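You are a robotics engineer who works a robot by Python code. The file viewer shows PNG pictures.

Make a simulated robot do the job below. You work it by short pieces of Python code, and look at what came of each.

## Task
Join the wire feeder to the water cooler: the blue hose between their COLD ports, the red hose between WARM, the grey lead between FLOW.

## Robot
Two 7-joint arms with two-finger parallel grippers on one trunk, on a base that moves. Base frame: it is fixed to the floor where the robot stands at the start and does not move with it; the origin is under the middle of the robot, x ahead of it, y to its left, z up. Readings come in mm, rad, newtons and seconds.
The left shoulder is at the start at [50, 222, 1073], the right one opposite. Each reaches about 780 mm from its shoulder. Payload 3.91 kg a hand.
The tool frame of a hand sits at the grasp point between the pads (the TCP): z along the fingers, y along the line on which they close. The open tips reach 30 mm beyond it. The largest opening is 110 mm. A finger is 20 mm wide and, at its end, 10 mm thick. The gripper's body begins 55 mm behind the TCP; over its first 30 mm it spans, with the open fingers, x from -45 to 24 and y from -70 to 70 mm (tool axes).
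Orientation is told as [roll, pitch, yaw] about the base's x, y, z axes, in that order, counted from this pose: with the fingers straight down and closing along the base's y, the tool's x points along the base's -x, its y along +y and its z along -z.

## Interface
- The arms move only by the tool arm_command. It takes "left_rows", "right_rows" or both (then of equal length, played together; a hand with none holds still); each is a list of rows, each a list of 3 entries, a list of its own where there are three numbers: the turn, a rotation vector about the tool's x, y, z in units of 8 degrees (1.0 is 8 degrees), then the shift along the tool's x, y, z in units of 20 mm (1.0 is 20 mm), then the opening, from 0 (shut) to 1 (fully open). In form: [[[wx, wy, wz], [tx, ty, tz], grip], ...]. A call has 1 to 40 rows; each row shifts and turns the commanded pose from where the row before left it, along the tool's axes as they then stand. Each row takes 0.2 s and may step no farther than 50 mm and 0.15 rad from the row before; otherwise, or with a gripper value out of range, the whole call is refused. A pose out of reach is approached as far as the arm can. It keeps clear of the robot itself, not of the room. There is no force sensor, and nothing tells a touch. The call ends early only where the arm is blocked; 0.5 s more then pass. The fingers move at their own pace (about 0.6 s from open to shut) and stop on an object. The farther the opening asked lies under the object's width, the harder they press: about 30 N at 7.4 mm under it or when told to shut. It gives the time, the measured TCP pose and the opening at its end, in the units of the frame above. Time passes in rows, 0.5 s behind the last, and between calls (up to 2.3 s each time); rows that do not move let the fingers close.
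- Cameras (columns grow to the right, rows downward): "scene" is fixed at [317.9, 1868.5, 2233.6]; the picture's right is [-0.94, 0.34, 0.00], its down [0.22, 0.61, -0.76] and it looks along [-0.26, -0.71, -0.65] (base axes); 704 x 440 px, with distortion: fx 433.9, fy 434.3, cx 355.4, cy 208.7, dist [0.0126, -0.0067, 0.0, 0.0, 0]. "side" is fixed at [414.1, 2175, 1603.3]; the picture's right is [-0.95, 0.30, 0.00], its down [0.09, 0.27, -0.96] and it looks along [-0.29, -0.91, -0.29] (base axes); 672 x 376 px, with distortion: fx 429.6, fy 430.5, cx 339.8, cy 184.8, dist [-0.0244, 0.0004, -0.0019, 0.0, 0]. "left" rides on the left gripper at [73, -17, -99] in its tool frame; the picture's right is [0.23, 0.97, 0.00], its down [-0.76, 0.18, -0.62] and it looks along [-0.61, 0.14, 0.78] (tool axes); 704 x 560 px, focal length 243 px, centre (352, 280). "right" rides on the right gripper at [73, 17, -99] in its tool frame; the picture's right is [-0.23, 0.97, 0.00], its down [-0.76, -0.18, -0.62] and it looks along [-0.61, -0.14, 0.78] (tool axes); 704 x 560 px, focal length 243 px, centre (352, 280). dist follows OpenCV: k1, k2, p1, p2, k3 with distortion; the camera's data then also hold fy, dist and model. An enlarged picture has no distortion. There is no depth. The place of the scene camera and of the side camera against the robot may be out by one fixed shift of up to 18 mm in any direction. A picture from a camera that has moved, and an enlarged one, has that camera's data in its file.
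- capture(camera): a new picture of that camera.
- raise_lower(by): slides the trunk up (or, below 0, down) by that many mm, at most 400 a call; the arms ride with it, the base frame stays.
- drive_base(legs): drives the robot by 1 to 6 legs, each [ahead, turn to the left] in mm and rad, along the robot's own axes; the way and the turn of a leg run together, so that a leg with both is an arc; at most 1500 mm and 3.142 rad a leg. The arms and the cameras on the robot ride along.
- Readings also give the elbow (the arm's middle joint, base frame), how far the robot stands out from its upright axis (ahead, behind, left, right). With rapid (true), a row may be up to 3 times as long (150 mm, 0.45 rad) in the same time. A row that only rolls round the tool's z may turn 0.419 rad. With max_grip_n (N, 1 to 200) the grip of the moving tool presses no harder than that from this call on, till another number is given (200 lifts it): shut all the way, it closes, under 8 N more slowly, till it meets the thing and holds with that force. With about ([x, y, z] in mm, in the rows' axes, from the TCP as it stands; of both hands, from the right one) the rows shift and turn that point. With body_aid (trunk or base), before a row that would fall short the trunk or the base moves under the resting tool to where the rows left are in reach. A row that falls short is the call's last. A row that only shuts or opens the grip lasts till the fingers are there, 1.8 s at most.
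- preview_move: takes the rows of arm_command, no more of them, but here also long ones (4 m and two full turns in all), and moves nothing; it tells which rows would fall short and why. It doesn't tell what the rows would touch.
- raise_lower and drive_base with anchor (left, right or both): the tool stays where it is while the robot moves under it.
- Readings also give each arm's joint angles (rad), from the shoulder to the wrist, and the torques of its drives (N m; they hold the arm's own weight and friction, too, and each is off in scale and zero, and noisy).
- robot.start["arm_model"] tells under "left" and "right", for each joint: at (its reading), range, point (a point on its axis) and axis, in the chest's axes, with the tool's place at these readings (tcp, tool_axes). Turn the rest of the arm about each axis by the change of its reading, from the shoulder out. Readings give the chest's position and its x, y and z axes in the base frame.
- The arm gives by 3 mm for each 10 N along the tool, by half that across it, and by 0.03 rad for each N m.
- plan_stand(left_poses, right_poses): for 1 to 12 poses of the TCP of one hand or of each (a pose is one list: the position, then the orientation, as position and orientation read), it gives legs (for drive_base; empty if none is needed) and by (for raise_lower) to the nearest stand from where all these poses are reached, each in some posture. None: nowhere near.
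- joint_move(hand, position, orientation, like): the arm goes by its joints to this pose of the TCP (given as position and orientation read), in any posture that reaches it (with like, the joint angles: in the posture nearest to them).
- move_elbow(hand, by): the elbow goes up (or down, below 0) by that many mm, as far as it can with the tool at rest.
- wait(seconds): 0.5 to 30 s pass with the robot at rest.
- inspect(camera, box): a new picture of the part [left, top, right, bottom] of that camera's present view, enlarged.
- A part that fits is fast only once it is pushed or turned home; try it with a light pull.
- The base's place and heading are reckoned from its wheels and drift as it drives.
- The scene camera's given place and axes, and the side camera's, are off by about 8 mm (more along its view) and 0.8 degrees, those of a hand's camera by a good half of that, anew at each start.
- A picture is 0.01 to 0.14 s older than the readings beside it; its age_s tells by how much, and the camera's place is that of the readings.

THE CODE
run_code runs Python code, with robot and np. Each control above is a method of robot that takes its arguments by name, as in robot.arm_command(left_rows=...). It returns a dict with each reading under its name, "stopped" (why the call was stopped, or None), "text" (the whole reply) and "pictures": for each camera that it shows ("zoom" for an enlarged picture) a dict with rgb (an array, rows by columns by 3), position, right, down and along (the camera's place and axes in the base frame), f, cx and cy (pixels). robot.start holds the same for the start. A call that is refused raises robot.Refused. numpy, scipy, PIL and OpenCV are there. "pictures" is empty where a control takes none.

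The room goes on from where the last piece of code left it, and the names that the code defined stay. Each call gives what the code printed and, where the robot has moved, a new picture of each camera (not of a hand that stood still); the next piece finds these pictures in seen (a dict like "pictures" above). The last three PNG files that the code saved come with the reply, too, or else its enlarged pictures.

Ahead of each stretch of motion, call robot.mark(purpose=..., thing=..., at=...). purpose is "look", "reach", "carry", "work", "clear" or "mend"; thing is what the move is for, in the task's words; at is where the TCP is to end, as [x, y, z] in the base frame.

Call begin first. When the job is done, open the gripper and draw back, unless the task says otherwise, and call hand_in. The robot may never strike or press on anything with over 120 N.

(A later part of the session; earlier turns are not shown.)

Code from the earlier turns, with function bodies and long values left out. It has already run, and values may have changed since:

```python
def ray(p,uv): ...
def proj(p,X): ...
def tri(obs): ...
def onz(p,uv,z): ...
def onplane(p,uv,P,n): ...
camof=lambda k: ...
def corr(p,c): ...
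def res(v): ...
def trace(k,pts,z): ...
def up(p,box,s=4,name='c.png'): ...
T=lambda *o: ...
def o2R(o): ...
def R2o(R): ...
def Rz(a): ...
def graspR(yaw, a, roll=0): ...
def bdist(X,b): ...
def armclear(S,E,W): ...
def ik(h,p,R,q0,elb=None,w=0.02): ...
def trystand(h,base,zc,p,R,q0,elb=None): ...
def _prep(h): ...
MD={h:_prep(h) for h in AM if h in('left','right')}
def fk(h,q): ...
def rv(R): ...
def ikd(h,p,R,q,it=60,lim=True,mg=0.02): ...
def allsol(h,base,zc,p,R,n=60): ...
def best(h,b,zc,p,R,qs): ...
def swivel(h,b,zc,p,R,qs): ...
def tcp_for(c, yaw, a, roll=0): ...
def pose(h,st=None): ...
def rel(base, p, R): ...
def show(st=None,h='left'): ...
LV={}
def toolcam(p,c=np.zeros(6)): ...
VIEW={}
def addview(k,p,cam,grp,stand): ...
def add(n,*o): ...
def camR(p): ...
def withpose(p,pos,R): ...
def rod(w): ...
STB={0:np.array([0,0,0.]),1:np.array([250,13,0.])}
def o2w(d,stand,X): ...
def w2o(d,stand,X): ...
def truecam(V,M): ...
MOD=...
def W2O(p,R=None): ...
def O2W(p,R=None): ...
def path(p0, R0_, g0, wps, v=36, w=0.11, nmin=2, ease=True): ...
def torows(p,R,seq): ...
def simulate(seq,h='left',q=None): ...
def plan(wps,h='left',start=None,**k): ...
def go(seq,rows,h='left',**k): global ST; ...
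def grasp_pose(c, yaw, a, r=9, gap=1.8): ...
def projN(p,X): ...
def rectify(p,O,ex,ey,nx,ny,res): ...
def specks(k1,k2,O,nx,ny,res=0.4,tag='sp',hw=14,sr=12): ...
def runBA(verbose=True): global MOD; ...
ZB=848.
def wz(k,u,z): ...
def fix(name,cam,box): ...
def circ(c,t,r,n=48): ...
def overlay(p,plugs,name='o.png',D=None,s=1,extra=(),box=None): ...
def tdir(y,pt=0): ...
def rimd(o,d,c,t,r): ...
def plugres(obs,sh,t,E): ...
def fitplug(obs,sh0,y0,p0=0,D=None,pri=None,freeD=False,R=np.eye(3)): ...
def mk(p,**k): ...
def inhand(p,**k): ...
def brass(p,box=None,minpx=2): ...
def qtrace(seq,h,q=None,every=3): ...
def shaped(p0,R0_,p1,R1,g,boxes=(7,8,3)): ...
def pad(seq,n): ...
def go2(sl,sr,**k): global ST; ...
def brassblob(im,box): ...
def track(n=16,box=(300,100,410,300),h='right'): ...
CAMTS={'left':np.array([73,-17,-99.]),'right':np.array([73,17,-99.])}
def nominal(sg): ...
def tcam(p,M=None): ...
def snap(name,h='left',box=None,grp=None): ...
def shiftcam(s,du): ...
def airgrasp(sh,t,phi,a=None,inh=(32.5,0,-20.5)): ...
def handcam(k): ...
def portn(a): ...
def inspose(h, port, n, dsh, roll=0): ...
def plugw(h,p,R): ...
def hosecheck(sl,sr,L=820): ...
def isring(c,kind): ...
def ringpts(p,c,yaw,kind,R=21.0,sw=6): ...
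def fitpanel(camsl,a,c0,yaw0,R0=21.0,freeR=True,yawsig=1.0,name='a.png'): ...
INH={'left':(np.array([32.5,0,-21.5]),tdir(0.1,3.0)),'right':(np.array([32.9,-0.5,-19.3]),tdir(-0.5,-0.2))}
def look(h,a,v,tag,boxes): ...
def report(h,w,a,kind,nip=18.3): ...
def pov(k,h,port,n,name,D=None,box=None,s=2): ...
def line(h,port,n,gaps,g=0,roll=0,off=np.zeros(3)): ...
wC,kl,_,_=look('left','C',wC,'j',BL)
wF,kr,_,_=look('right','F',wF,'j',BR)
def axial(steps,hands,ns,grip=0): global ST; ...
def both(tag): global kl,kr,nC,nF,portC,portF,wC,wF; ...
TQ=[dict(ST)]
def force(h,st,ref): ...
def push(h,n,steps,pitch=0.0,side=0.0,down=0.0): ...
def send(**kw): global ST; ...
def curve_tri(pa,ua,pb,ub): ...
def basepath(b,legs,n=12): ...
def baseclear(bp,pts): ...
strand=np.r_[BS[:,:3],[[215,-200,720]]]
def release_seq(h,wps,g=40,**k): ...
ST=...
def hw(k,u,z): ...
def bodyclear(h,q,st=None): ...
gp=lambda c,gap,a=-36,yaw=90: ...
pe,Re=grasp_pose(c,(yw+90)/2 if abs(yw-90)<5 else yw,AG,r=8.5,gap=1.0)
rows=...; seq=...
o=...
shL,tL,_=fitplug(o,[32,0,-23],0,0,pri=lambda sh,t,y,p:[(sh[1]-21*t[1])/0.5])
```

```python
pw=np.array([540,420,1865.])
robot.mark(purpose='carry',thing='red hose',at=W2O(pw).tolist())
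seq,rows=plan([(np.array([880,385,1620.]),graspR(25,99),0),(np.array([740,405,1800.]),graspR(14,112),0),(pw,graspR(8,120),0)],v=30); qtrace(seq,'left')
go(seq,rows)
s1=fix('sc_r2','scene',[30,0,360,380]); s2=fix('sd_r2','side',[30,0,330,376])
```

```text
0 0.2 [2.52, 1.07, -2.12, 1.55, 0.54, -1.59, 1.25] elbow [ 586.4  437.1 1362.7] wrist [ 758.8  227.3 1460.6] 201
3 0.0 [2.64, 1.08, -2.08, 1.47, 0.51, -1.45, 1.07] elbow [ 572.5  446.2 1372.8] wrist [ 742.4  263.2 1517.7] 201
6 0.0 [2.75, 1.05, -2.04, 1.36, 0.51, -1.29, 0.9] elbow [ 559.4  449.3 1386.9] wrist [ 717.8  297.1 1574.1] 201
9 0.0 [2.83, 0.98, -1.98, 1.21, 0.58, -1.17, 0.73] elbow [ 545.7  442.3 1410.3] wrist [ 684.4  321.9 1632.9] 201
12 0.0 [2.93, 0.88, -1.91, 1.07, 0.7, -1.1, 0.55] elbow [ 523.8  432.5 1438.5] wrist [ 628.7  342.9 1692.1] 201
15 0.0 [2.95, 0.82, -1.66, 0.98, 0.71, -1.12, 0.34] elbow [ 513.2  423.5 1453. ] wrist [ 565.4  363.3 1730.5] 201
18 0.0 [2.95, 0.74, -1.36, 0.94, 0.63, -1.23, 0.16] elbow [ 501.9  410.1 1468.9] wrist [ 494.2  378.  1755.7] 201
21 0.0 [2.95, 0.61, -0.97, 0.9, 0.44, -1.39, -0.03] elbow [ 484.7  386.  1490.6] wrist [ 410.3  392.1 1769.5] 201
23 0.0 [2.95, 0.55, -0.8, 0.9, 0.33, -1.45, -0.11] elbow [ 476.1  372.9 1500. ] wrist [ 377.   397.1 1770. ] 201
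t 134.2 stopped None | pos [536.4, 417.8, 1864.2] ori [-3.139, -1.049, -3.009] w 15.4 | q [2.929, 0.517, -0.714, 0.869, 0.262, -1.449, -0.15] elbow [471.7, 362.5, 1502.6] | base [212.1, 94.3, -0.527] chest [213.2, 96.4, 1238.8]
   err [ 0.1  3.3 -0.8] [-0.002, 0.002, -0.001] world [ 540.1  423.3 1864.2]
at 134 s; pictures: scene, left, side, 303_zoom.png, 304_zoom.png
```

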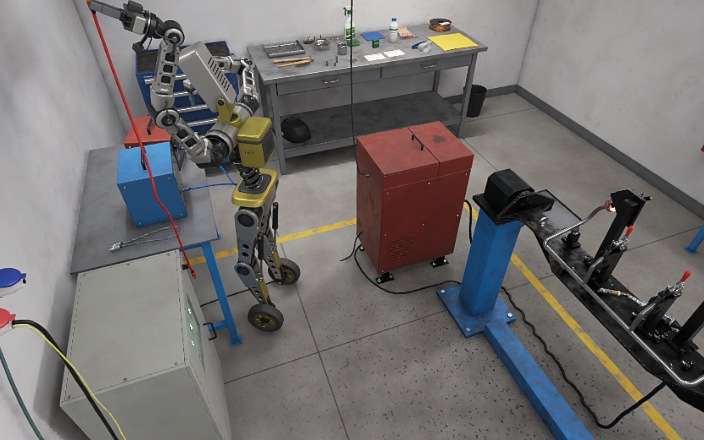

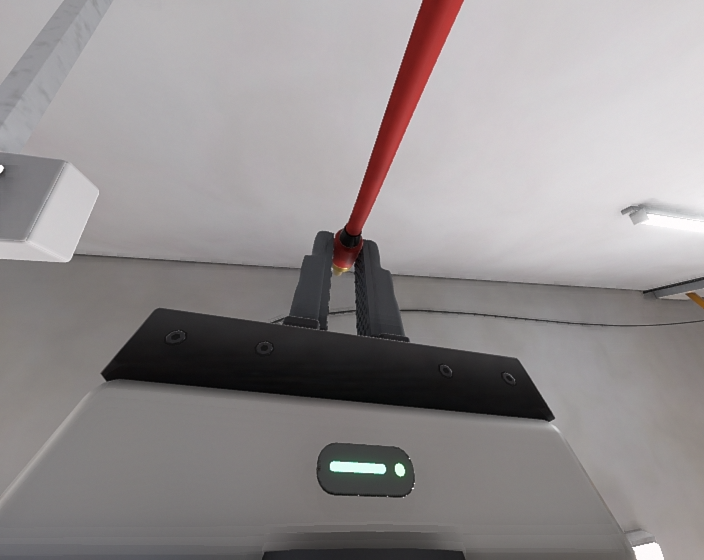

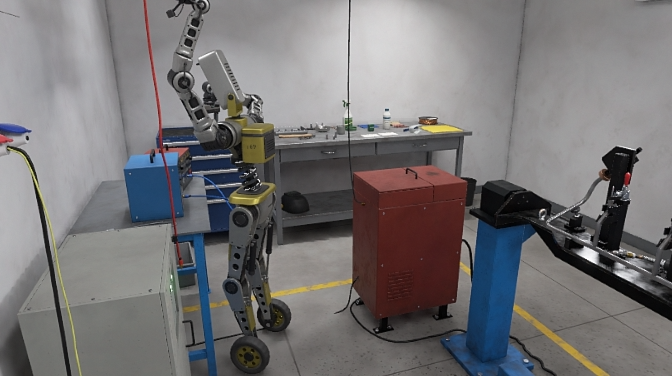

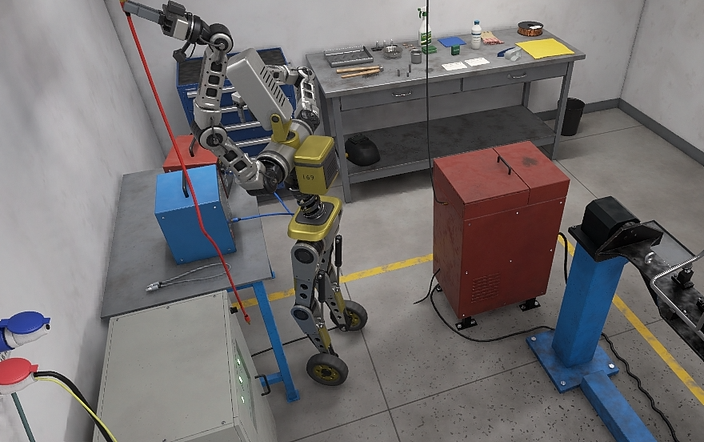

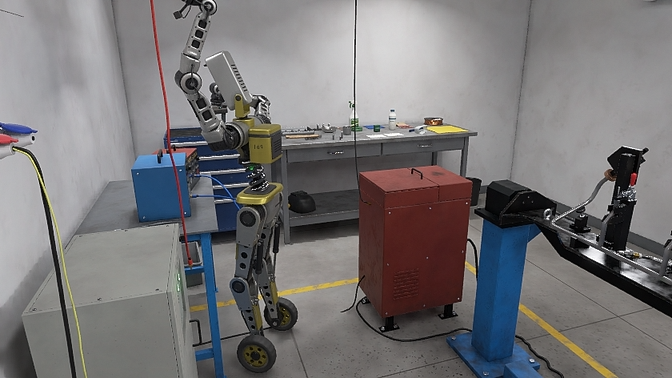

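```python
def camat(p,o,h='left'):
    tc=tcam(dict(LV['p_pl'],f=243.1,cx=352.,cy=280.,hand=h)); R=o2R(o); return withpose(tc,np.array(p)+R@tc['position'],R@camR(tc))
print(tri([(camat([296,220,1810.5],[3.135,-1.079,2.938]),(395,125)),(camat([540,423,1864],[-3.139,-1.049,-3.009]),(72,205))]))
print('plug',tri([(s1,(247,320)),(s2,(190,262))]),onplane(s2,(190,262),[0,400,0],np.array([0,1.,0])))
B2=basepath(ST['robot x, y, heading'],[[-190,0.42]]); print(B2[-1].round(2).tolist(),baseclear(B2,strand))
bb=tuple(B2[-1])
qr0=np.array(ST['right_joint angles'])
for pos,phi in (([320,230,745],120),([300,200,745],120),([300,200,745],135),([280,170,745],120),([300,200,780],120)):
    p,R=airgrasp(np.array(pos,float),np.array([0,0,-1.]),phi)
    S=best('right',bb,1240,p,R,[np.array([1.2,0.3,-1.6,1.3,-0.7,0.8,-1.0]),np.array([0.9,0.4,-1.2,1.0,-0.7,0.8,-1.0])])
    print(pos,phi,p,p-190*R[:,2],[(round(s[0]),np.round(s[1],2).tolist(),s[2]) for s in S[:1]])
```

```text
(array([ 624.3,  221.1, 1936.4]), [8.4, 8.4])
plug (array([539.6, 437.1, 756.5]), [2.4, 2.4]) [544.8 400.  739. ]
[32.89, 153.09, -0.11] [74.5 79.2 35.8]
[320, 230, 745] 120 [330.2 212.2 777.5] [410.8  72.7 878.2] [(-1, [0.81, 0.16, -1.69, 1.06, -0.95, 0.91, -1.84], array([ 267.9, -124.4, 1033.5]))]
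[300, 200, 745] 120 [310.2 182.2 777.5] [390.8  42.7 878.2] [(10, [0.68, 0.29, -1.51, 1.21, -1.17, 0.98, -1.77], array([ 235.7, -158.4, 1015.4]))]
[300, 200, 745] 135 [314.5 185.5 777.5] [428.4  71.6 878.2] [(-3, [0.75, 0.13, -1.53, 0.97, -1.16, 1.24, -1.94], array([ 259.5, -112.6, 1022.8]))]
[280, 170, 745] 120 [290.2 152.2 777.5] [370.8  12.7 878.2] [(26, [0.65, 0.4, -1.5, 1.33, -1.19, 0.97, -1.77], array([ 219. , -189.9, 1017. ]))]
[300, 200, 780] 120 [310.2 182.2 812.5] [390.8  42.7 913.2] [(39, [0.74, 0.35, -1.52, 1.36, -1.19, 0.96, -1.65], array([ 242.3, -176.5, 1028.7]))]
at 134 s; pictures: none, as the robot has not moved
```

```python
import inspect as _i
from PIL import Image
for c in ['scene','side']:
    r=robot.capture(camera=c)
    im=r['pictures'][c]['rgb']
    Image.fromarray(im).resize((im.shape[1]*2,im.shape[0]*2),Image.LANCZOS).save(f'/tmp/cur_{c}.png')
print(r['text'][:1500])
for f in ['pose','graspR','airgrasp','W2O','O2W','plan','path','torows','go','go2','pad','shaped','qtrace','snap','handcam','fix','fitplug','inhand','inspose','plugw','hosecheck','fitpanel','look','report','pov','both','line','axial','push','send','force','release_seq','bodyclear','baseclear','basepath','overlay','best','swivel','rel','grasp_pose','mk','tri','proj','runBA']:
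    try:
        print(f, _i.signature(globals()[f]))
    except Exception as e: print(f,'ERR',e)
```

```text
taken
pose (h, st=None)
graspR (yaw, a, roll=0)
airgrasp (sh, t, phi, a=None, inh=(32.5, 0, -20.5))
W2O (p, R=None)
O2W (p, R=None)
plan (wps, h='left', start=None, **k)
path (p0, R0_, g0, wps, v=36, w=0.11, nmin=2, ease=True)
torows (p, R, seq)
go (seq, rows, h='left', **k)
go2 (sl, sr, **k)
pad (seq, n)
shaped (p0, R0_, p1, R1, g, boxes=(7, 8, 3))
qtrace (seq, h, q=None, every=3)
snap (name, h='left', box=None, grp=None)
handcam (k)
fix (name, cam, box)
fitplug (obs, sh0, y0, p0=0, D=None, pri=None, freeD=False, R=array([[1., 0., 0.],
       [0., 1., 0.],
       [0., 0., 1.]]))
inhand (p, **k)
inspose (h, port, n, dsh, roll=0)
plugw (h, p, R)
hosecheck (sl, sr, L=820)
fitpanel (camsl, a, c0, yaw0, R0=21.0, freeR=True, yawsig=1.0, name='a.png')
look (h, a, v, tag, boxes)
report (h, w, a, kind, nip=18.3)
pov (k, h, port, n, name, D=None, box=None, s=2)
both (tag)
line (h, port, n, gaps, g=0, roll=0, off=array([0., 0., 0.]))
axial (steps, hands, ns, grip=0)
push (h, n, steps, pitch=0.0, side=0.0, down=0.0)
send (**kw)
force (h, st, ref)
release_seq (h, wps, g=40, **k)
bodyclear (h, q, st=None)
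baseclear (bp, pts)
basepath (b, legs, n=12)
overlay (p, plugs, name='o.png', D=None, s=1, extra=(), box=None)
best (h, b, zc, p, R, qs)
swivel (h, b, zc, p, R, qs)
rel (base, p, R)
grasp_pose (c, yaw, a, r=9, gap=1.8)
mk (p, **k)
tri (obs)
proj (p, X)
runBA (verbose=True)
at 138 s; pictures: cur_scene.png, cur_side.png
```

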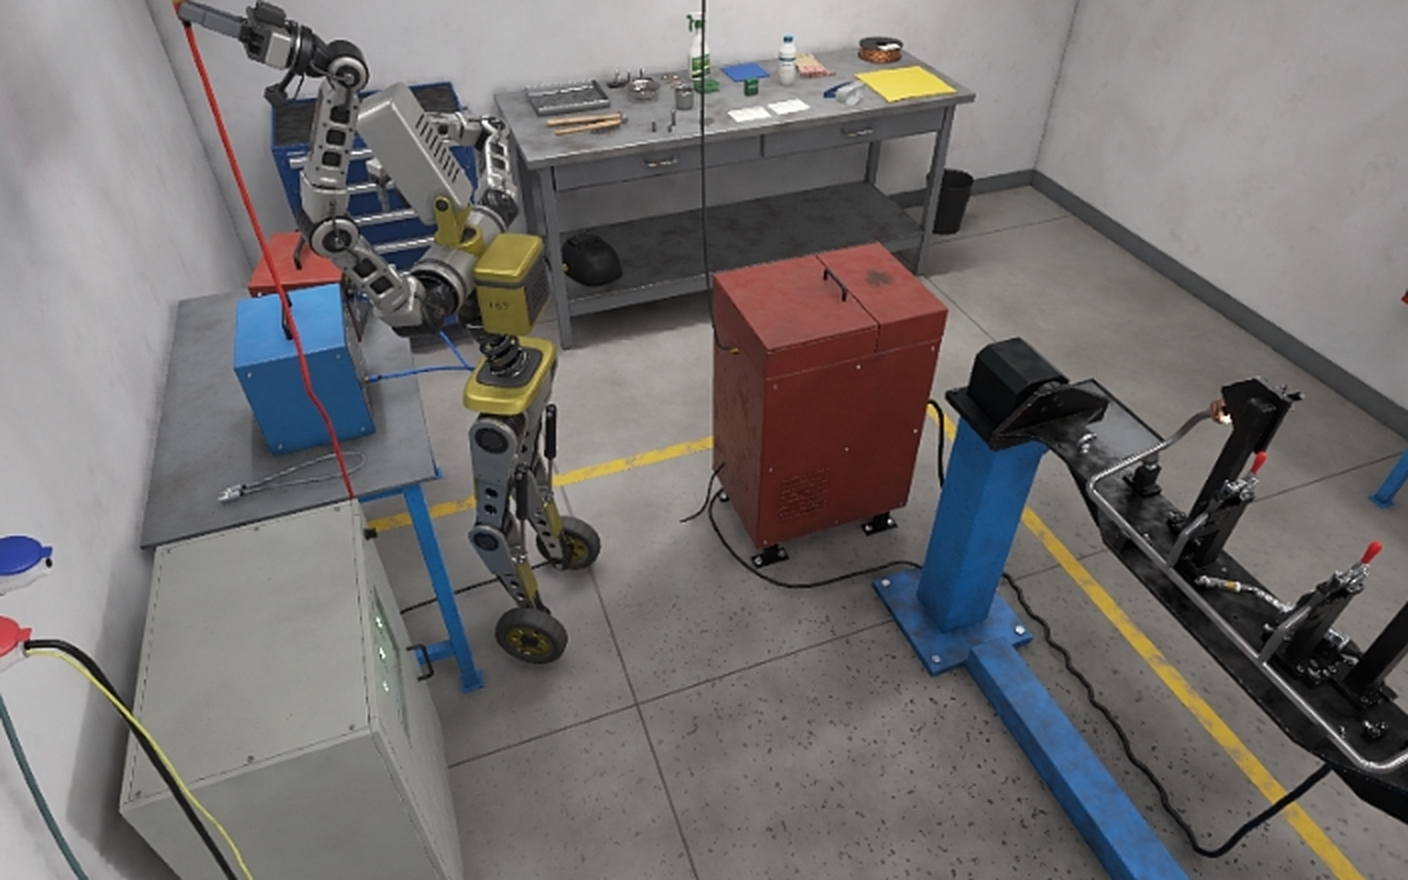

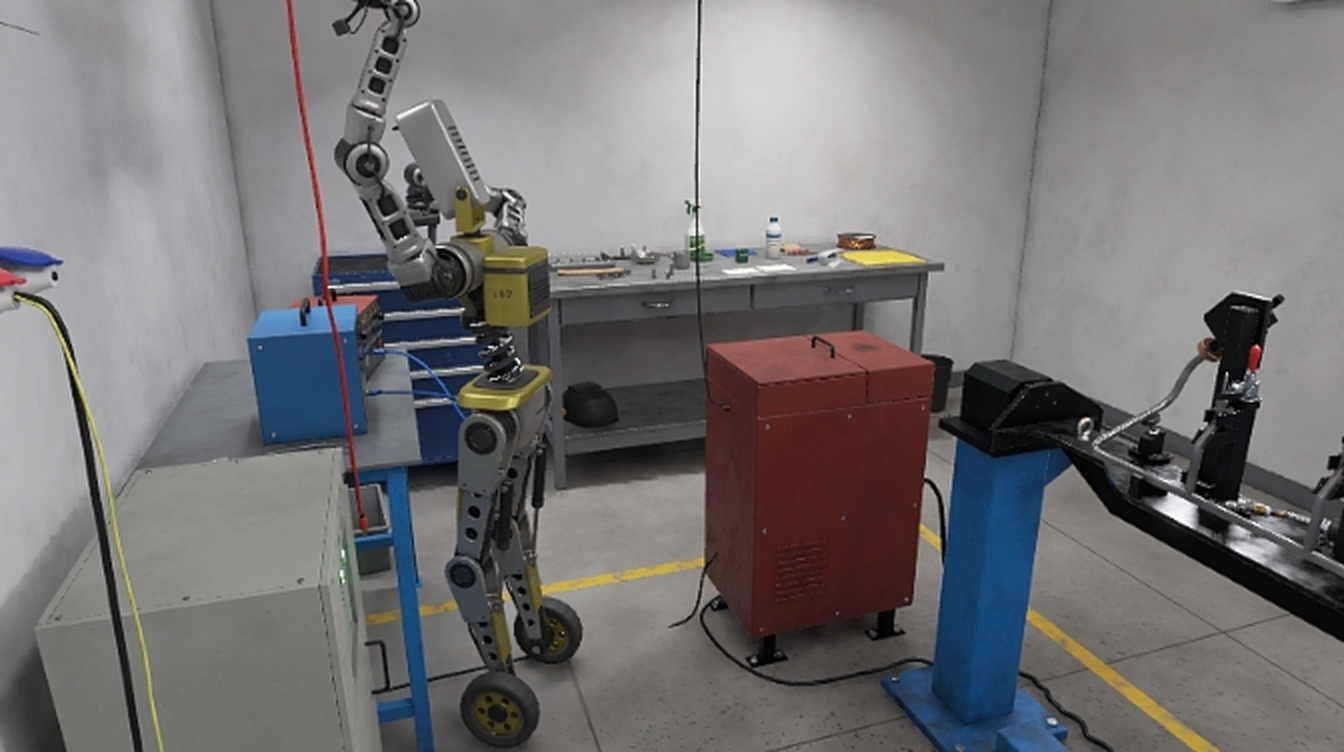

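```python
r=robot.capture(camera='left')
Image.fromarray(r['pictures']['left']['rgb']).resize((1408,1120),Image.LANCZOS).save('/tmp/l.png')
print(ST['text'])
```

```text
t: 134.2
left_position: [536.4, 417.8, 1864.2]
left_orientation: [-3.139, -1.049, -3.009]
left_width: 15.4
left_joint angles: [2.929, 0.517, -0.714, 0.869, 0.262, -1.449, -0.15]
left_joint torques: [-0.01, -5.49, -0.51, -0.41, 0.22, 1.03, 0.02]
left_elbow: [471.7, 362.5, 1502.6]
right_position: [359.4, -322.7, 1230.3]
right_orientation: [-0.001, -0.085, -0.904]
right_width: 69.5
right_joint angles: [2.222, 1.201, -1.646, 2.079, -1.176, 1.89, -1.836]
right_joint torques: [6.99, -4.34, 4.92, -2.16, -0.1, -0.05, 0.0]
right_elbow: [99.0, -406.2, 1313.0]
left joints allow a turn about the tool's z of: [2.793, -3.491]
trunk travel left (down, up): [-481.0, 1.0]
robot x, y, heading: [212.1, 94.3, -0.527]
stands out: [379.0, 293.0, 473.0, 556.0]
chest position: [213.2, 96.4, 1238.8]
chest axes: [[0.8661, -0.4998, -0.0001], [0.4998, 0.8661, -0.0001], [0.0001, 0.0, 1.0]]
at 140 s; pictures: l.png
```

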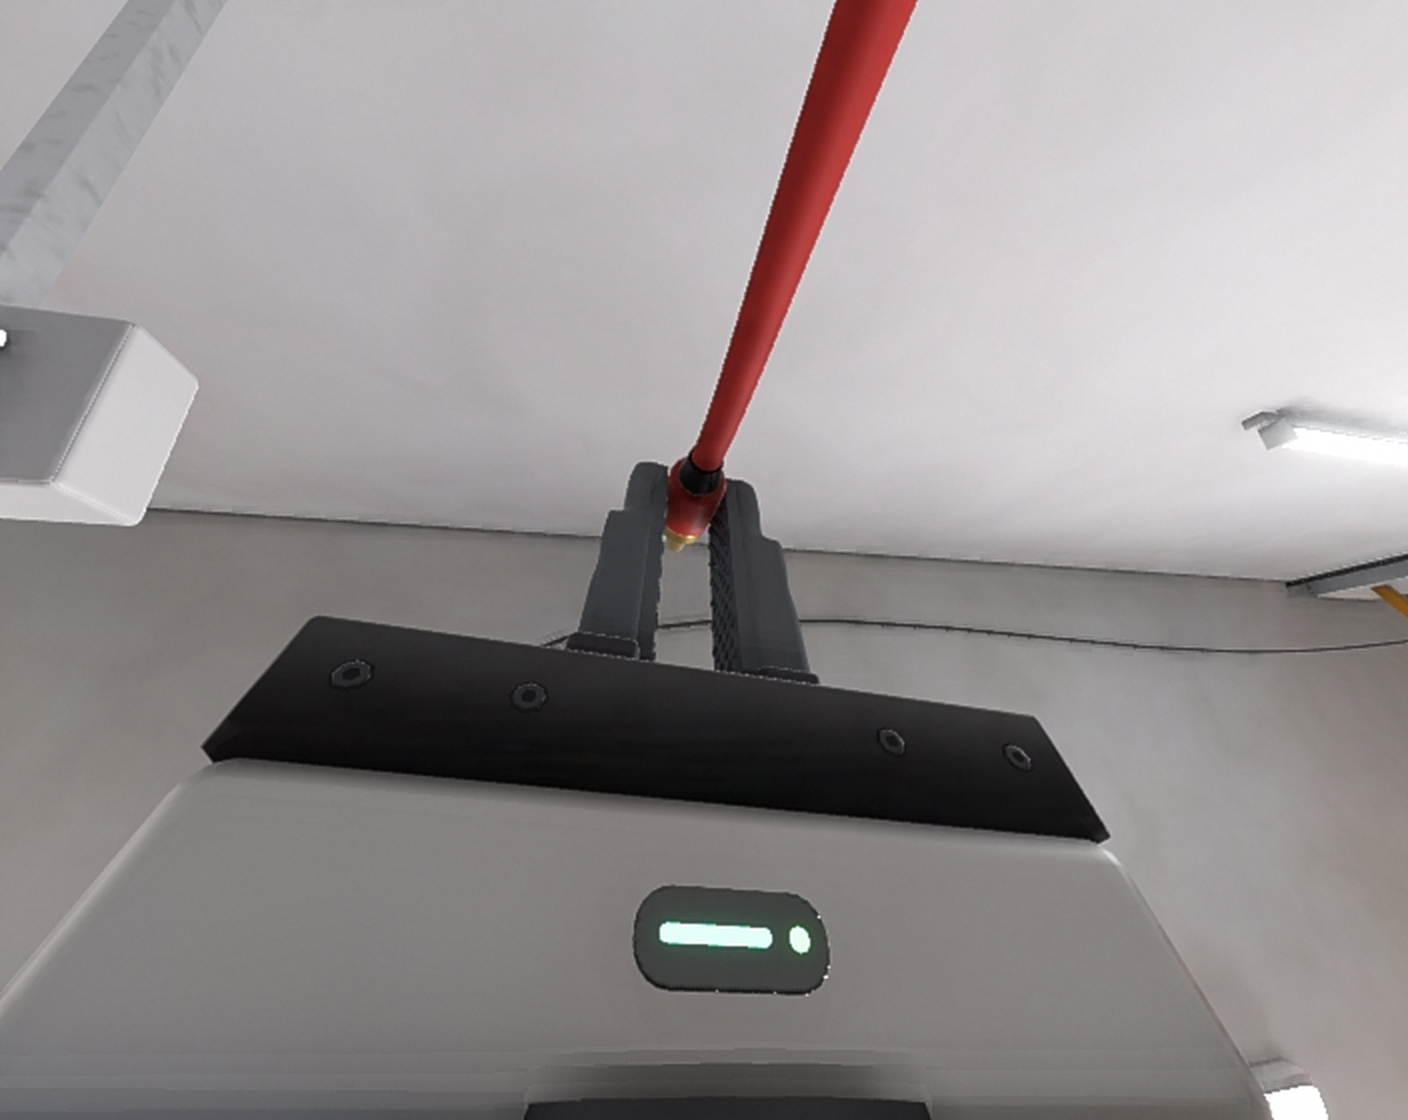

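```python
pg=fix('sc_g2','scene',[95,205,215,280]); Image.fromarray(pg['rgb']).save('/tmp/a.png')
ps=fix('sd_r9','side',[140,215,230,275]); Image.fromarray(ps['rgb']).save('/tmp/b.png')
print(pg['rgb'].shape, ps['rgb'].shape, ZB)
print(MD['left']['lo'],MD['left']['hi'],MD['right']['lo'],MD['right']['hi'])
P_,R_,pts,ax=fk('left',np.array(ST['left_joint angles'])); print(pts,P_, np.linalg.norm(np.diff(np.vstack([pts,P_]),axis=0),axis=1))
print([ (t['t'],t['left_joint angles'],t['right_joint angles'],t['chest position'],t['robot x, y, heading']) for t in TQ[-1:]])
```

```text
(442, 704, 3) (378, 672, 3) 848.0
[-1.2 -0.4 -2.6  0.  -2.9 -2.  -3. ] [3.  2.6 2.6 2.5 2.9 2.  3. ] [-1.2 -0.4 -2.6  0.  -2.9 -2.  -3. ] [3.  2.6 2.6 2.5 2.9 2.  3. ]
[[ 50.  157.8   0. ]
 [ 50.  222.2   0. ]
 [ 66.4 266.3  75.9]
 [ 91.1 357.9 262.4]
 [ 66.3 362.2 353.3]
 [-10.8 339.5 531.9]
 [ 27.  368.8 559.2]] [119.6 440.5 626.2] [ 64.4  89.3 209.3  94.3 195.9  55.  135. ]
[(83.5, [1.312, 0.038, -1.752, 1.456, 0.801, -1.361, 1.648], [1.583, 1.307, -2.119, 1.667, -2.131, 0.585, -2.272], [31.4, 76.4, 1242.7], [30.4, 76.1, -0.059])]
at 142 s; pictures: a.png, b.png
```

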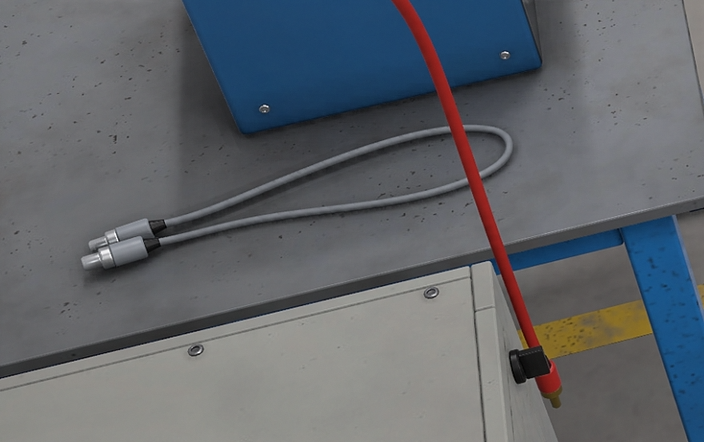

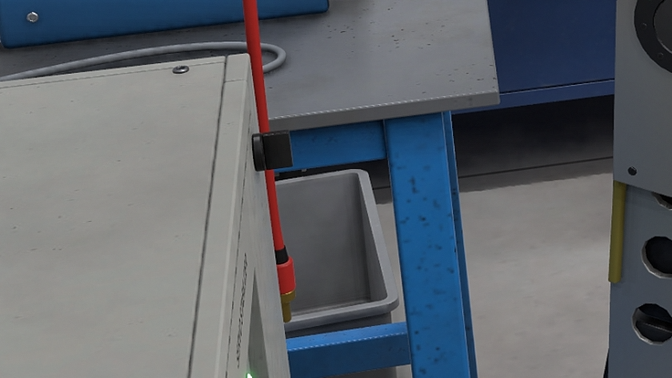

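```python
print('red tip',tri([(pg,(556,405)),(ps,(288,319))]),'knob',tri([(pg,(545,360)),(ps,(288,148))]))
gO=[onz(pg,u,856) for u in [(84,264),(147,247),(160,242)]]; gI=[onz(pg,u,856) for u in [(90,246),(150,228),(164,224)]]
print('outer',gO,'inner',gI)
cabO=np.array([onz(pg,u,850.5) for u in [(160,242),(200,232),(250,220),(300,212),(350,207),(400,200),(450,187),(490,170),(510,148)]])
cabI=np.array([onz(pg,u,850.5) for u in [(164,224),(200,214),(250,196),(300,174),(350,155),(400,140),(450,129),(490,129)]])
print(cabO,cabI)
def reach(h,b,zcs,p,R,seeds):
    out=[]
    for zc in zcs:
        S=best(h,b,zc,p,R,seeds); out.append(round(S[0][0]) if S else None)
    return out
rng=np.random.default_rng(0)
SEED={h:[np.array(q0)]+[rng.uniform(MD[h]['lo'],MD[h]['hi']) for _ in range(10)] for h,q0 in (('left',[1.312,0.038,-1.752,1.456,0.801,-1.361,1.648]),('right',[1.583,1.307,-2.119,1.667,-2.131,0.585,-2.272]))}
INH['left']=(shL.copy(),tL.copy())
nC=tdir(wC[3]); nF=tdir(wF[3]); eC=np.cross([0,0,1],nC); eF=np.cross([0,0,1],nF)
for b in [(33,153,-0.11),(60,135,-0.3),(90,130,-0.3),(110,140,-0.35),(110,122,0)]:
    print(b,'clear',baseclear(np.array([b]),strand))
    print('  warm L',reach('left',b,(1240,1140),*inspose('left',wC[:3]+90*eC,nC,0),SEED['left']),'R',reach('right',b,(1240,1140),*inspose('right',wF[:3]-90*eF,nF,-10,-22),SEED['right']))
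    print('  flow L',reach('left',b,(1240,1140),*inspose('left',wC[:3]-90*eC,nC,-10),SEED['left']),'R',reach('right',b,(1240,1140),*inspose('right',wF[:3]+90*eF,nF,-10,20),SEED['right']))
    for a in (32,45):
        print('  grey',a,reach('left',b,(1140,1080,1020),*grasp_pose((gO[0][:2]+gO[1][:2])/2-[10,0],0,a,8),SEED['left']))
```

```text
red tip (array([570.2, 381. , 719. ]), [0.6, 0.6]) knob (array([544.3, 516.8, 902.1]), [0.8, 0.8])
outer [array([867.6, 256.7, 856. ]), array([824.5, 253.3, 856. ]), array([815.6, 250.9, 856. ])] inner [array([864.6, 237.9, 856. ]), array([823.4, 232.4, 856. ]), array([813.7, 231.4, 856. ])]
[[817.7 244.4 850.5]
 [789.8 243.1 850.5]
 [754.5 242.  850.5]
 [718.9 245.5 850.5]
 [683.1 252.4 850.5]
 [647.1 257.1 850.5]
 [610.6 254.9 850.5]
 [580.8 245.4 850.5]
 [564.9 224.7 850.5]] [[815.7 224.8 850.5]
 [790.4 222.4 850.5]
 [755.1 214.2 850.5]
 [719.2 201.1 850.5]
 [682.7 191.3 850.5]
 [645.7 186.3 850.5]
 [608.3 186.1 850.5]
 [578.6 196.6 850.5]]
(33, 153, -0.11) clear [194.1 319.4 303. ]
  warm L [95, 95] R [97, 97]
  flow L [None, None] R [97, 97]
  grey 32 [None, None, None]
  grey 45 [None, None, None]
(60, 135, -0.3) clear [189.1 262.4 236.5]
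  warm L [95, 95] R [97, 97]
  flow L [85, 85] R [97, 97]
  grey 32 [85, 85, 85]
  grey 45 [85, 85, 85]
(90, 130, -0.3) clear [161.  232.4 206.3]
  warm L [95, 94] R [97, 97]
  flow L [82, 85] R [97, 97]
  grey 32 [85, 85, 72]
  grey 45 [85, 85, 85]
(110, 140, -0.35) clear [156.6 205.1 179.2]
  warm L [95, 93] R [97, 97]
  flow L [78, 26] R [97, 97]
  grey 32 [85, 85, 85]
  grey 45 [85, 85, 73]
(110, 122, 0) clear [ 98.4 261.  240. ]
  warm L [95, 91] R [97, 97]
  flow L [None, None] R [97, 97]
  grey 32 [85, 85, 85]
  grey 45 [85, 85, 85]
at 142 s; pictures: none, as the robot has not moved
```

```python
def fakeST(b,zc): return {'robot x, y, heading':list(b),'chest position':[b[0],b[1],zc]}
def handpts(h,q,b,zc):
    B=Rz(b[2]); c=np.array([b[0],b[1],zc]); P_,R_,pts,ax=fk(h,np.array(q)); cy=CAMTS[h][1]
    W_=[pts[5]+s*40*ax[5]+circ(np.zeros(3),ax[5],37,16) for s in (-1,1)]
    Hd=np.array([[x,y,z] for x in (-22,24) for y in np.linspace(-56,56,15) for z in (-55,-80,-105)]+[[-53,y,z] for y in (-30,30) for z in (-71,-112)]+[[x,y,z] for x in (60,92) for y in (cy-25,cy+25) for z in (-88,-115)],float)
    ax_=(pts[5]-pts[3]); ax_/=np.linalg.norm(ax_)
    FA=[circ(pts[3]+(pts[5]-pts[3])*u,ax_,40,12) for u in np.linspace(0,1,8)]
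    X=np.vstack(W_+FA+[P_+Hd@R_.T,circ(P_-130*R_[:,2],R_[:,2],46,16)]); return X@B.T+c, X
bS=(75,155,-0.33)
print('warm L',reach('left',bS,(1240,1140),*inspose('left',wC[:3]+90*eC,nC,75),SEED['left']),'R',reach('right',bS,(1240,1140),*inspose('right',wF[:3]-90*eF,nF,-14,-22),SEED['right']))
print('flow L',reach('left',bS,(1240,1140),*inspose('left',wC[:3]-90*eC,nC,-14),SEED['left']),'R',reach('right',bS,(1240,1140),*inspose('right',wF[:3]+90*eF,nF,-14,20),SEED['right']))
print('grey',reach('left',bS,(1140,1080,1020),*grasp_pose((gO[0][:2]+gO[1][:2])/2-[5,0],0,32,8),SEED['left']))
sd=np.array([np.interp(np.linspace(0,7,50),np.arange(8),strand[:,i]) for i in range(3)]).T
for xy in [(300,220),(320,280),(300,280),(330,330),(290,330)]:
    for phi in (75,90,105,120):
        p,R=airgrasp(np.array([*xy,737.]),np.array([0,0,-1.]),phi)
        S=best('right',bS,1240,p,R,SEED['right'][:1]+[np.array(ST['right_joint angles'])])
        if not S: print(xy,phi,None); continue
        q=S[0][1]; X,Xl=handpts('right',q,bS,1240)
        low=Xl[Xl[:,2]<-200]
        print(xy,phi,np.round(q,2).tolist(),'bench',round(bdist(X,'bench').min()),'blue',round(np.linalg.norm(X[:,None]-sd[None],axis=2).min()),'minx low',round(low[:,0].min()))
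```

```text
warm L [170, 170] R [93, 93]
flow L [81, 71] R [93, 93]
grey [85, 85, 74]
(300, 220) 75 [0.53, 0.36, -1.74, 1.6, -2.28, 0.2, -0.4] bench 82 blue 76 minx low 140
(300, 220) 90 [0.66, 0.29, -1.79, 1.48, -1.35, 0.36, -1.34] bench 66 blue 44 minx low 156
(300, 220) 105 [0.71, 0.2, -1.76, 1.31, -1.15, 0.66, -1.63] bench 35 blue 32 minx low 176
(300, 220) 120 [0.76, 0.05, -1.78, 1.1, -1.05, 0.94, -1.83] bench -7 blue 28 minx low 196
(320, 280) 75 [0.58, 0.15, -1.82, 1.44, -2.55, 0.19, -0.02] bench 62 blue 86 minx low 139
(320, 280) 90 [0.71, 0.08, -1.88, 1.31, -1.27, 0.29, -1.3] bench 46 blue 67 minx low 156
(320, 280) 105 [0.66, -0.0, -1.71, 1.12, -1.2, 0.7, -1.59] bench 14 blue 59 minx low 175
(320, 280) 120 [0.74, -0.18, -1.78, 0.83, -1.01, 0.97, -1.86] bench -16 blue 67 minx low 195
(300, 280) 75 [0.53, 0.18, -1.8, 1.49, -2.67, 0.22, 0.03] bench 82 blue 96 minx low 120
(300, 280) 90 [1.08, -0.18, -2.51, 1.38, -1.68, -0.28, -0.31] bench 66 blue 85 minx low 137
(300, 280) 105 [0.65, 0.04, -1.73, 1.2, -1.25, 0.65, -1.54] bench 32 blue 63 minx low 156
(300, 280) 120 [0.7, -0.12, -1.74, 0.95, -1.12, 0.94, -1.78] bench -9 blue 66 minx low 176
(330, 330) 75 [0.48, -0.0, -1.71, 1.29, -2.38, 0.26, -0.29] bench 52 blue 105 minx low 132
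(330, 330) 90 [0.7, -0.09, -1.91, 1.15, -1.21, 0.28, -1.3] bench 36 blue 90 minx low 149
(330, 330) 105 [0.62, -0.18, -1.66, 0.92, -1.24, 0.73, -1.6] bench 5 blue 91 minx low 168
(330, 330) 120 None
(290, 330) 75 [0.46, 0.04, -1.8, 1.4, -2.8, 0.27, 0.14] bench 92 blue 118 minx low 95
(290, 330) 90 [0.91, -0.19, -2.31, 1.29, -1.82, -0.09, -0.33] bench 76 blue 107 minx low 111
(290, 330) 105 [0.59, -0.1, -1.72, 1.1, -1.34, 0.63, -1.47] bench 40 blue 92 minx low 131
(290, 330) 120 [0.63, -0.26, -1.71, 0.82, -1.19, 0.93, -1.76] bench 1 blue 103 minx low 151
at 142 s; pictures: none, as the robot has not moved
```

```python
def tracq(seq,h,b,zc,q,every=100):
    B=Rz(b[2]); c=np.array([b[0],b[1],zc]); emax=0; mm=9; m=MD[h]; cl=999
    for i,(p,R,g) in enumerate(seq):
        q,e,pts=ikd(h,B.T@(p-c),B.T@R,q); emax=max(emax,e); mm=min(mm,np.minimum(q-m['lo'],m['hi']-q).min()); W=pts@B.T+c; cl=min(cl,min(armclear(W[1],W[3],W[5])))
        if i%every==every-1: print('   ',i,round(e,1),np.round(q,2).tolist(),'elbow',W[3],'wrist',W[5])
    return q,round(emax,1),round(mm,2),round(cl),pts
b0=ST['robot x, y, heading']; pL,RL=pose('left'); dR=Rz(bS[2]-b0[2])
pL1=dR@(pL-[b0[0],b0[1],0])+[bS[0],bS[1],0]; RL1=dR@RL; print(pL1)
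qL=np.array(ST['left_joint angles'])
for yaw in (0,20,40,60):
  for a in (120,135):
    for z in (1865,1900):
        s=shaped(pL1,RL1,np.array([280,295,z]),graspR(yaw,a),0,boxes=(7,8))
        q,e,mm,cl,pts=tracq(s,'left',bS,1240,qL); print(yaw,a,z,np.round(q,2).tolist(),e,mm,'elbow',pts[3],'wrist',pts[5])
```

```text
[ 329.7  535.7 1864.2]
0 120 1865 [2.88, 0.15, -0.68, 0.95, 0.29, -1.66, 0.25] 0.3 0.04 elbow [110.  255.8 290.3] wrist [ -7.1 145.6 530. ]
0 120 1900 [2.95, -0.14, -0.0, 0.59, -0.38, -1.46, -0.02] 1.2 0.02 elbow [ 87.3 180.7 293. ] wrist [ -6.6 145.8 563.7]
0 135 1865 [2.73, 0.27, -0.68, 1.26, 0.23, -1.51, 0.32] 0.3 0.05 elbow [152.7 290.2 271.7] wrist [ 21.4 155.4 490.7]
0 135 1900 [2.81, 0.2, -0.69, 1.02, 0.23, -1.38, 0.28] 0.3 0.05 elbow [130.3 268.7 283.5] wrist [ 21.4 155.4 525.6]
20 120 1865 [2.91, 0.1, -0.86, 0.89, 0.1, -1.69, 0.2] 0.2 0.04 elbow [105.8 236.1 292.7] wrist [ 20.5  95.5 530. ]
20 120 1900 [2.95, -0.23, -0.0, 0.49, -0.75, -1.41, -0.03] 1.6 0.02 elbow [ 86.4 155.4 288.4] wrist [ 21.   96.  563.2]
20 135 1865 [2.77, 0.25, -0.86, 1.22, 0.05, -1.56, 0.23] 0.3 0.05 elbow [144.5 280.4 276.9] wrist [ 44.  114.5 490.6]
20 135 1900 [2.84, 0.16, -0.86, 0.97, 0.05, -1.42, 0.21] 0.2 0.05 elbow [124.4 255.5 286.9] wrist [ 44.  114.5 525.6]
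40 120 1865 [2.91, 0.04, -1.04, 0.8, -0.09, -1.7, 0.15] 0.3 0.05 elbow [107.9 216.1 292.5] wrist [ 63.6  58.  530. ]
40 120 1900 [2.95, -0.29, -0.0, 0.33, -1.11, -1.35, 0.02] 3.8 0.02 elbow [ 85.5 138.2 284. ] wrist [ 64.   59.4 560.9]
40 135 1865 [2.79, 0.22, -1.04, 1.17, -0.12, -1.59, 0.14] 0.3 0.05 elbow [141.2 271.  279.8] wrist [ 79.2  83.8 490.6]
40 135 1900 [2.86, 0.12, -1.04, 0.9, -0.13, -1.45, 0.15] 0.2 0.05 elbow [123.5 242.2 288.4] wrist [ 79.1  83.8 525.6]
60 120 1865 [2.89, -0.02, -1.22, 0.68, -0.27, -1.69, 0.09] 0.2 0.05 elbow [115.8 197.7 289.9] wrist [116.8  37.4 530. ]
60 120 1900 [2.95, -0.31, -0.0, 0.15, -1.47, -1.33, 0.1] 9.6 0.02 elbow [ 85.1 130.4 281.6] wrist [115.8  41.6 554.6]
60 135 1865 [2.8, 0.2, -1.21, 1.1, -0.3, -1.61, 0.05] 0.3 0.05 elbow [141.8 264.2 280.7] wrist [122.7  67.  490.6]
60 135 1900 [2.86, 0.09, -1.2, 0.82, -0.3, -1.45, 0.08] 0.2 0.05 elbow [127.  230.9 288. ] wrist [122.7  67.  525.6]
at 142 s; pictures: none, as the robot has not moved
```

```python
pa=fix('sc_h','scene',[160,30,280,130]); pb=fix('sd_h','side',[170,35,290,125])
Image.fromarray(pa['rgb']).save('/tmp/a.png'); Image.fromarray(pb['rgb']).save('/tmp/b.png')
def segd(X,A,B):
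    d=B-A; u=np.clip((X-A)@d/(d@d),0,1); return np.linalg.norm(X-A-u[:,None]*d,axis=1)
Bs=Rz(bS[2])
for xy in [(300,200),(320,200),(310,170),(330,230)]:
  for yaw in (10,30):
    a=125; tcp=np.array([xy[0]-23*np.cos(np.radians(yaw))-15,xy[1]-23*np.sin(np.radians(yaw))+25,1868])
    s=shaped(pL1,RL1,tcp,graspR(yaw,a),0,boxes=(7,8))
    q,e,mm,cl,pts=tracq(s,'left',bS,1240,qL)
    hz=np.array([[xy[0]-15,xy[1]+25,z] for z in np.linspace(1100,1650,23)]); hl=(hz-[bS[0],bS[1],1240])@Bs
    print(xy,yaw,np.round(q,2).tolist(),e,'elbow',pts[3],'hose rf',hl[0][:2],'to upper',round(segd(hl,pts[1],pts[3]).min()),'fore',round(segd(hl,pts[3],pts[5]).min()))
  for phi in (60,75,90):
        p,R=airgrasp(np.array([*xy,740.]),np.array([0,0,-1.]),phi)
        S=best('right',bS,1240,p,R,SEED['right'][:1]+[np.array(ST['right_joint angles'])])
        q=S[0][1]; X,Xl=handpts('right',q,bS,1240); low=Xl[Xl[:,2]<-200]
        print('    ',phi,np.round(q,2).tolist(),'bench',round(bdist(X,'bench').min()),'blue',round(np.linalg.norm(X[:,None]-sd[None],axis=2).min()),'minx low',round(low[:,0].min()))
```

```text
(300, 200) 10 [2.9, -0.02, -0.82, 0.87, 0.13, -1.62, 0.33] 0.2 elbow [108.4 202.3 291.8] hose rf [176.  134.3] to upper 96 fore 93
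(300, 200) 30 [2.93, -0.12, -1.0, 0.69, -0.04, -1.62, 0.27] 0.2 elbow [101.7 168.5 288.8] hose rf [176.  134.3] to upper 82 fore 80
     60 [0.15, 0.43, -1.39, 1.7, -2.8, 0.3, -0.12] bench 101 blue 106 minx low 57
     75 [0.63, 0.4, -1.85, 1.63, -2.41, 0.13, -0.2] bench 82 blue 60 minx low 146
     90 [0.67, 0.35, -1.79, 1.52, -1.3, 0.37, -1.39] bench 66 blue 27 minx low 163
(320, 200) 10 [2.86, 0.0, -0.82, 0.89, 0.12, -1.6, 0.35] 0.1 elbow [120.8 208.9 289.5] hose rf [194.9 140.8] to upper 101 fore 98
(320, 200) 30 [2.89, -0.1, -1.0, 0.71, -0.05, -1.61, 0.29] 0.2 elbow [113.6 174.9 287.6] hose rf [194.9 140.8] to upper 88 fore 87
     60 [0.24, 0.41, -1.44, 1.67, -2.8, 0.29, -0.04] bench 81 blue 91 minx low 82
     75 [0.7, 0.36, -1.89, 1.59, -2.27, 0.1, -0.26] bench 62 blue 48 minx low 165
     90 [0.68, 0.32, -1.75, 1.45, -1.24, 0.42, -1.44] bench 46 blue 19 minx low 182
(310, 170) 10 [2.89, -0.08, -0.84, 0.79, 0.11, -1.58, 0.38] 0.2 elbow [110.7 182.2 289.3] hose rf [195.2 109.1] to upper 112 fore 107
(310, 170) 30 [2.94, -0.23, -1.01, 0.53, -0.05, -1.56, 0.32] 0.2 elbow [ 98.1 138.7 282.3] hose rf [195.2 109.1] to upper 101 fore 100
     60 [0.26, 0.51, -1.46, 1.72, -2.78, 0.25, -0.04] bench 91 blue 77 minx low 84
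     75 [0.74, 0.44, -1.95, 1.64, -2.16, 0.04, -0.36] bench 72 blue 37 minx low 165
     90 [0.73, 0.41, -1.82, 1.51, -1.1, 0.39, -1.56] bench 56 blue 5 minx low 182
(330, 230) 10 [2.83, 0.09, -0.81, 0.97, 0.14, -1.61, 0.31] 0.3 elbow [128.2 233.4 287.6] hose rf [194.6 172.4] to upper 90 fore 89
(330, 230) 30 [2.85, -0.0, -0.99, 0.84, -0.04, -1.63, 0.26] 0.2 elbow [123.8 205.2 288.5] hose rf [194.6 172.4] to upper 78 fore 77
     60 [0.22, 0.3, -1.41, 1.6, -2.79, 0.33, -0.09] bench 71 blue 108 minx low 77
     75 [0.61, 0.28, -1.78, 1.52, -2.13, 0.18, -0.46] bench 52 blue 64 minx low 165
     90 [0.67, 0.23, -1.74, 1.38, -1.29, 0.43, -1.38] bench 36 blue 42 minx low 182
at 142 s; pictures: a.png, b.png
```

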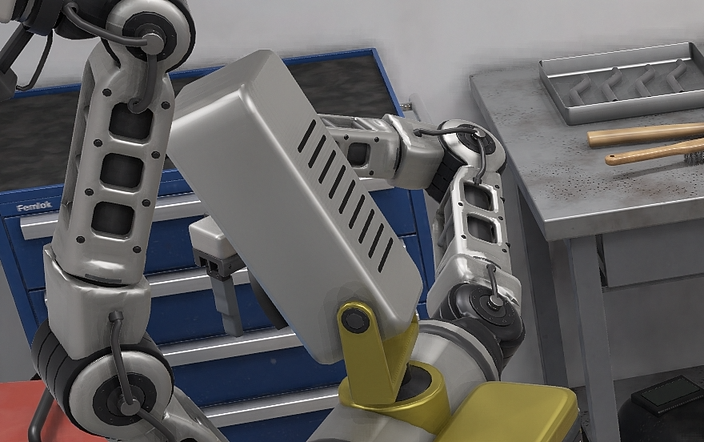

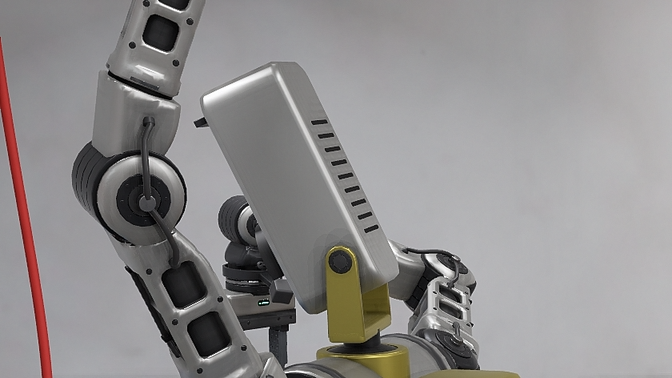

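```python
for u,v in [((243,84),(273,62)),((172,125),(201,100)),((322,362),(310,312))]:
    X,e=tri([(pa,u),(pb,v)]); Xo=W2O(X); print(X,e,(Xo-[b0[0],b0[1],0])@Rz(b0[2]))
```

```text
[ 324.9   97.8 1611.4] [1.2, 1.2] [  93.8   53.3 1611.4]
[ 397.    62.7 1571.7] [6.1, 6.1] [ 173.7   58.8 1571.7]
[ 310.3  105.8 1346.9] [1.3, 1.3] [  77.1   52.8 1346.9]
at 142 s; pictures: none, as the robot has not moved
```

```python
print(baseclear(basepath(b0,[[-152,0.2]]),strand))
robot.mark(purpose='carry',thing='red hose',at=[330,536,1864])
ST=robot.drive_base(legs=[[-152,0.2]])
show(h='left'); show(h='right')
b=ST['robot x, y, heading']; STB[4]=np.array([b[0],b[1],0.]); MOD['st'][4]=np.array(MOD['st'][3])*0.7; CUR=4
```

```text
[74.5 79.2 35.8]
t 144.4 stopped None | pos [334.5, 534.1, 1865.8] ori [-3.141, -1.048, -2.809] w 15.4 | q [2.927, 0.515, -0.714, 0.869, 0.262, -1.447, -0.148] elbow [280.2, 465.8, 1500.6] | base [81.7, 159.7, -0.326] chest [79.0, 156.1, 1238.1]
t 144.4 stopped None | pos [305.4, -226.1, 1229.4] ori [-0.002, -0.083, -0.707] w 69.5 | q [2.222, 1.201, -1.646, 2.079, -1.176, 1.89, -1.836] elbow [66.5, -362.2, 1312.8] | base [81.7, 159.7, -0.326] chest [79.0, 156.1, 1238.1]
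at 144 s; pictures: scene, right, left, side
```

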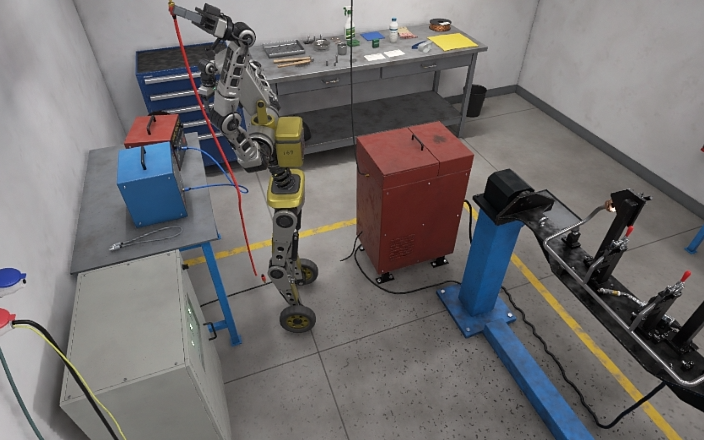

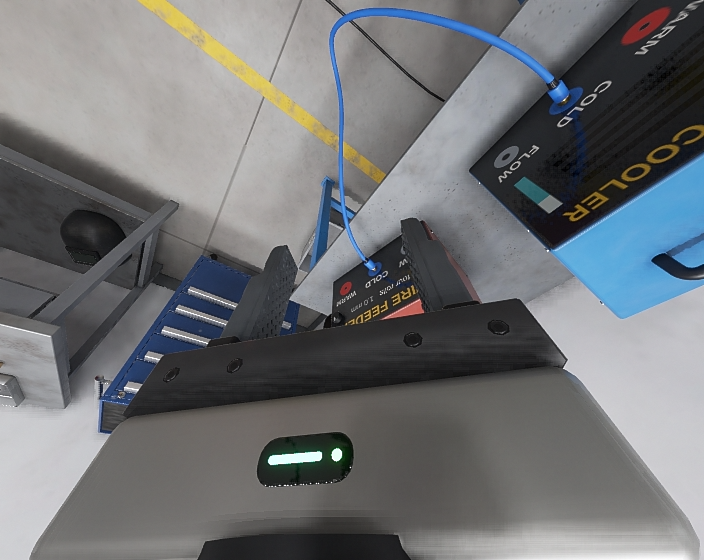

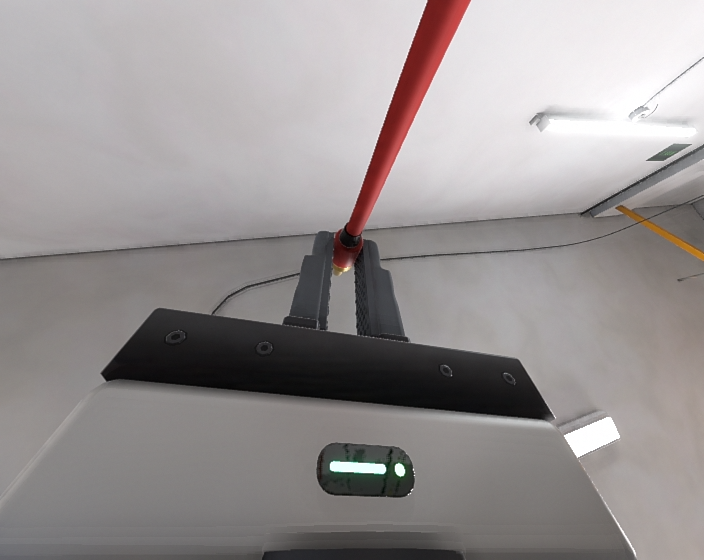

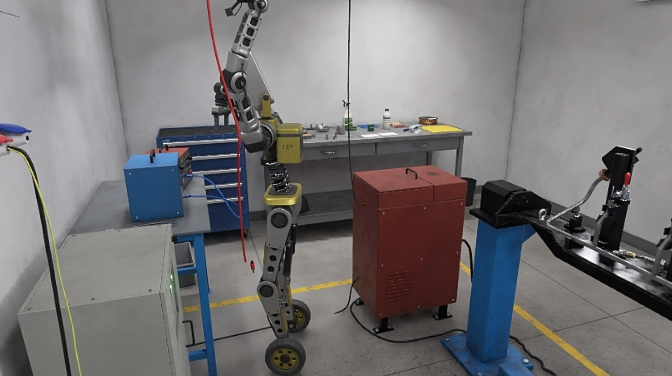

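```python
ST=robot.wait(seconds=14)
def redblob(im,box):
    s=im[box[1]:box[3],box[0]:box[2]].astype(int); r,g,b=s[...,0],s[...,1],s[...,2]
    m=(r>g+45)&(r>b+45); ys,xs=np.nonzero(m)
    if len(ys)==0: return None
    k=ys>=ys.max()-7; return np.array([xs[k].mean()+box[0],ys[k].mean()+box[1]])
for i in range(6):
    r=robot.capture(camera='side'); print(r.get('t'),redblob(r['pictures']['side']['rgb'],(190,240,275,300)),r['pictures']['side'].get('age_s'))
show(h='left')
```

```text
None [226.7 266.3] 0.024
None [229.5 266.3] 0.025
None [231.5 267. ] 0.035
None [232.7 267.2] 0.046
None [233.5 266.6] 0.044
None [232.5 266. ] 0.041
t 161.0 stopped None | pos [332.4, 535.2, 1865.7] ori [-3.139, -1.048, -2.811] w 15.4 | q [2.927, 0.515, -0.714, 0.869, 0.26, -1.447, -0.147] elbow [280.2, 465.8, 1500.6] | base [81.5, 159.7, -0.326] chest [77.8, 157.2, 1239.7]
at 162 s; pictures: scene, side
```

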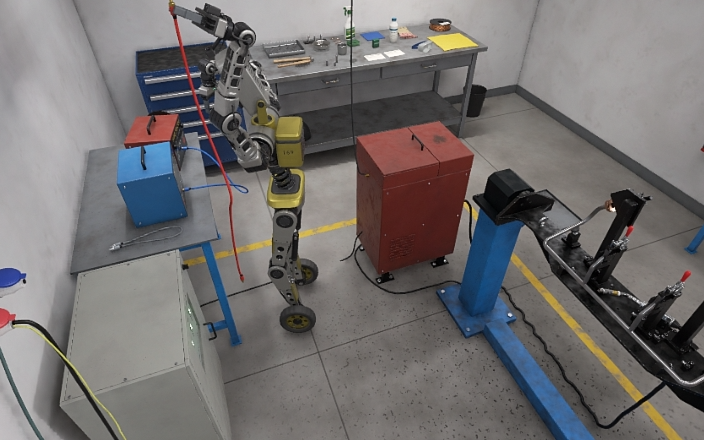

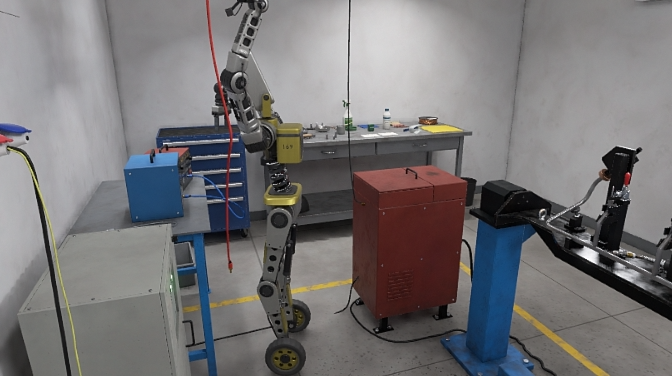

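```python
import time
o=[]
for i in range(14):
    for c,bx in (('side',(190,240,275,300)),('scene',(215,255,265,300))):
        r=robot.capture(camera=c); p=r['pictures'][c]; o.append((c,redblob(p['rgb'],bx),time.time()))
        if i==0: addview('full_'+c,p,c,None,0)
print(r.keys(), r['text'])
for c in ('side','scene'): print(c,np.array([x[1] for x in o if x[0]==c]).T)
m={c:np.mean([x[1] for x in o if x[0]==c],0) for c in ('side','scene')}
Xp=tri([(truecam(VIEW['full_'+c],MOD),m[c]) for c in m]); print(Xp, O2W(pose('left')[0]))
```

```text
dict_keys(['stopped', 'text', 'taken', 'pictures']) taken
side [[221.5 218.6 219.6 223.9 229.6 232.6 232.3 228.6 223.3 219.5 218.4 220.6 225.5 230.4]
 [263.4 262.7 262.9 264.2 266.  266.9 267.  265.9 264.  262.8 262.1 262.2 264.3 265.9]]
scene [[231.4 230.  233.4 238.5 242.6 244.5 242.5 237.3 232.3 230.  230.5 234.4 239.7 242.9]
 [274.1 273.  275.  276.9 278.  279.3 278.4 276.4 274.4 273.1 272.9 274.8 276.8 277.9]]
(array([373.3, 494. , 752.1]), [1.0, 1.0]) [ 334.8  538.9 1865.7]
at 168 s; pictures: none, as the robot has not moved
```

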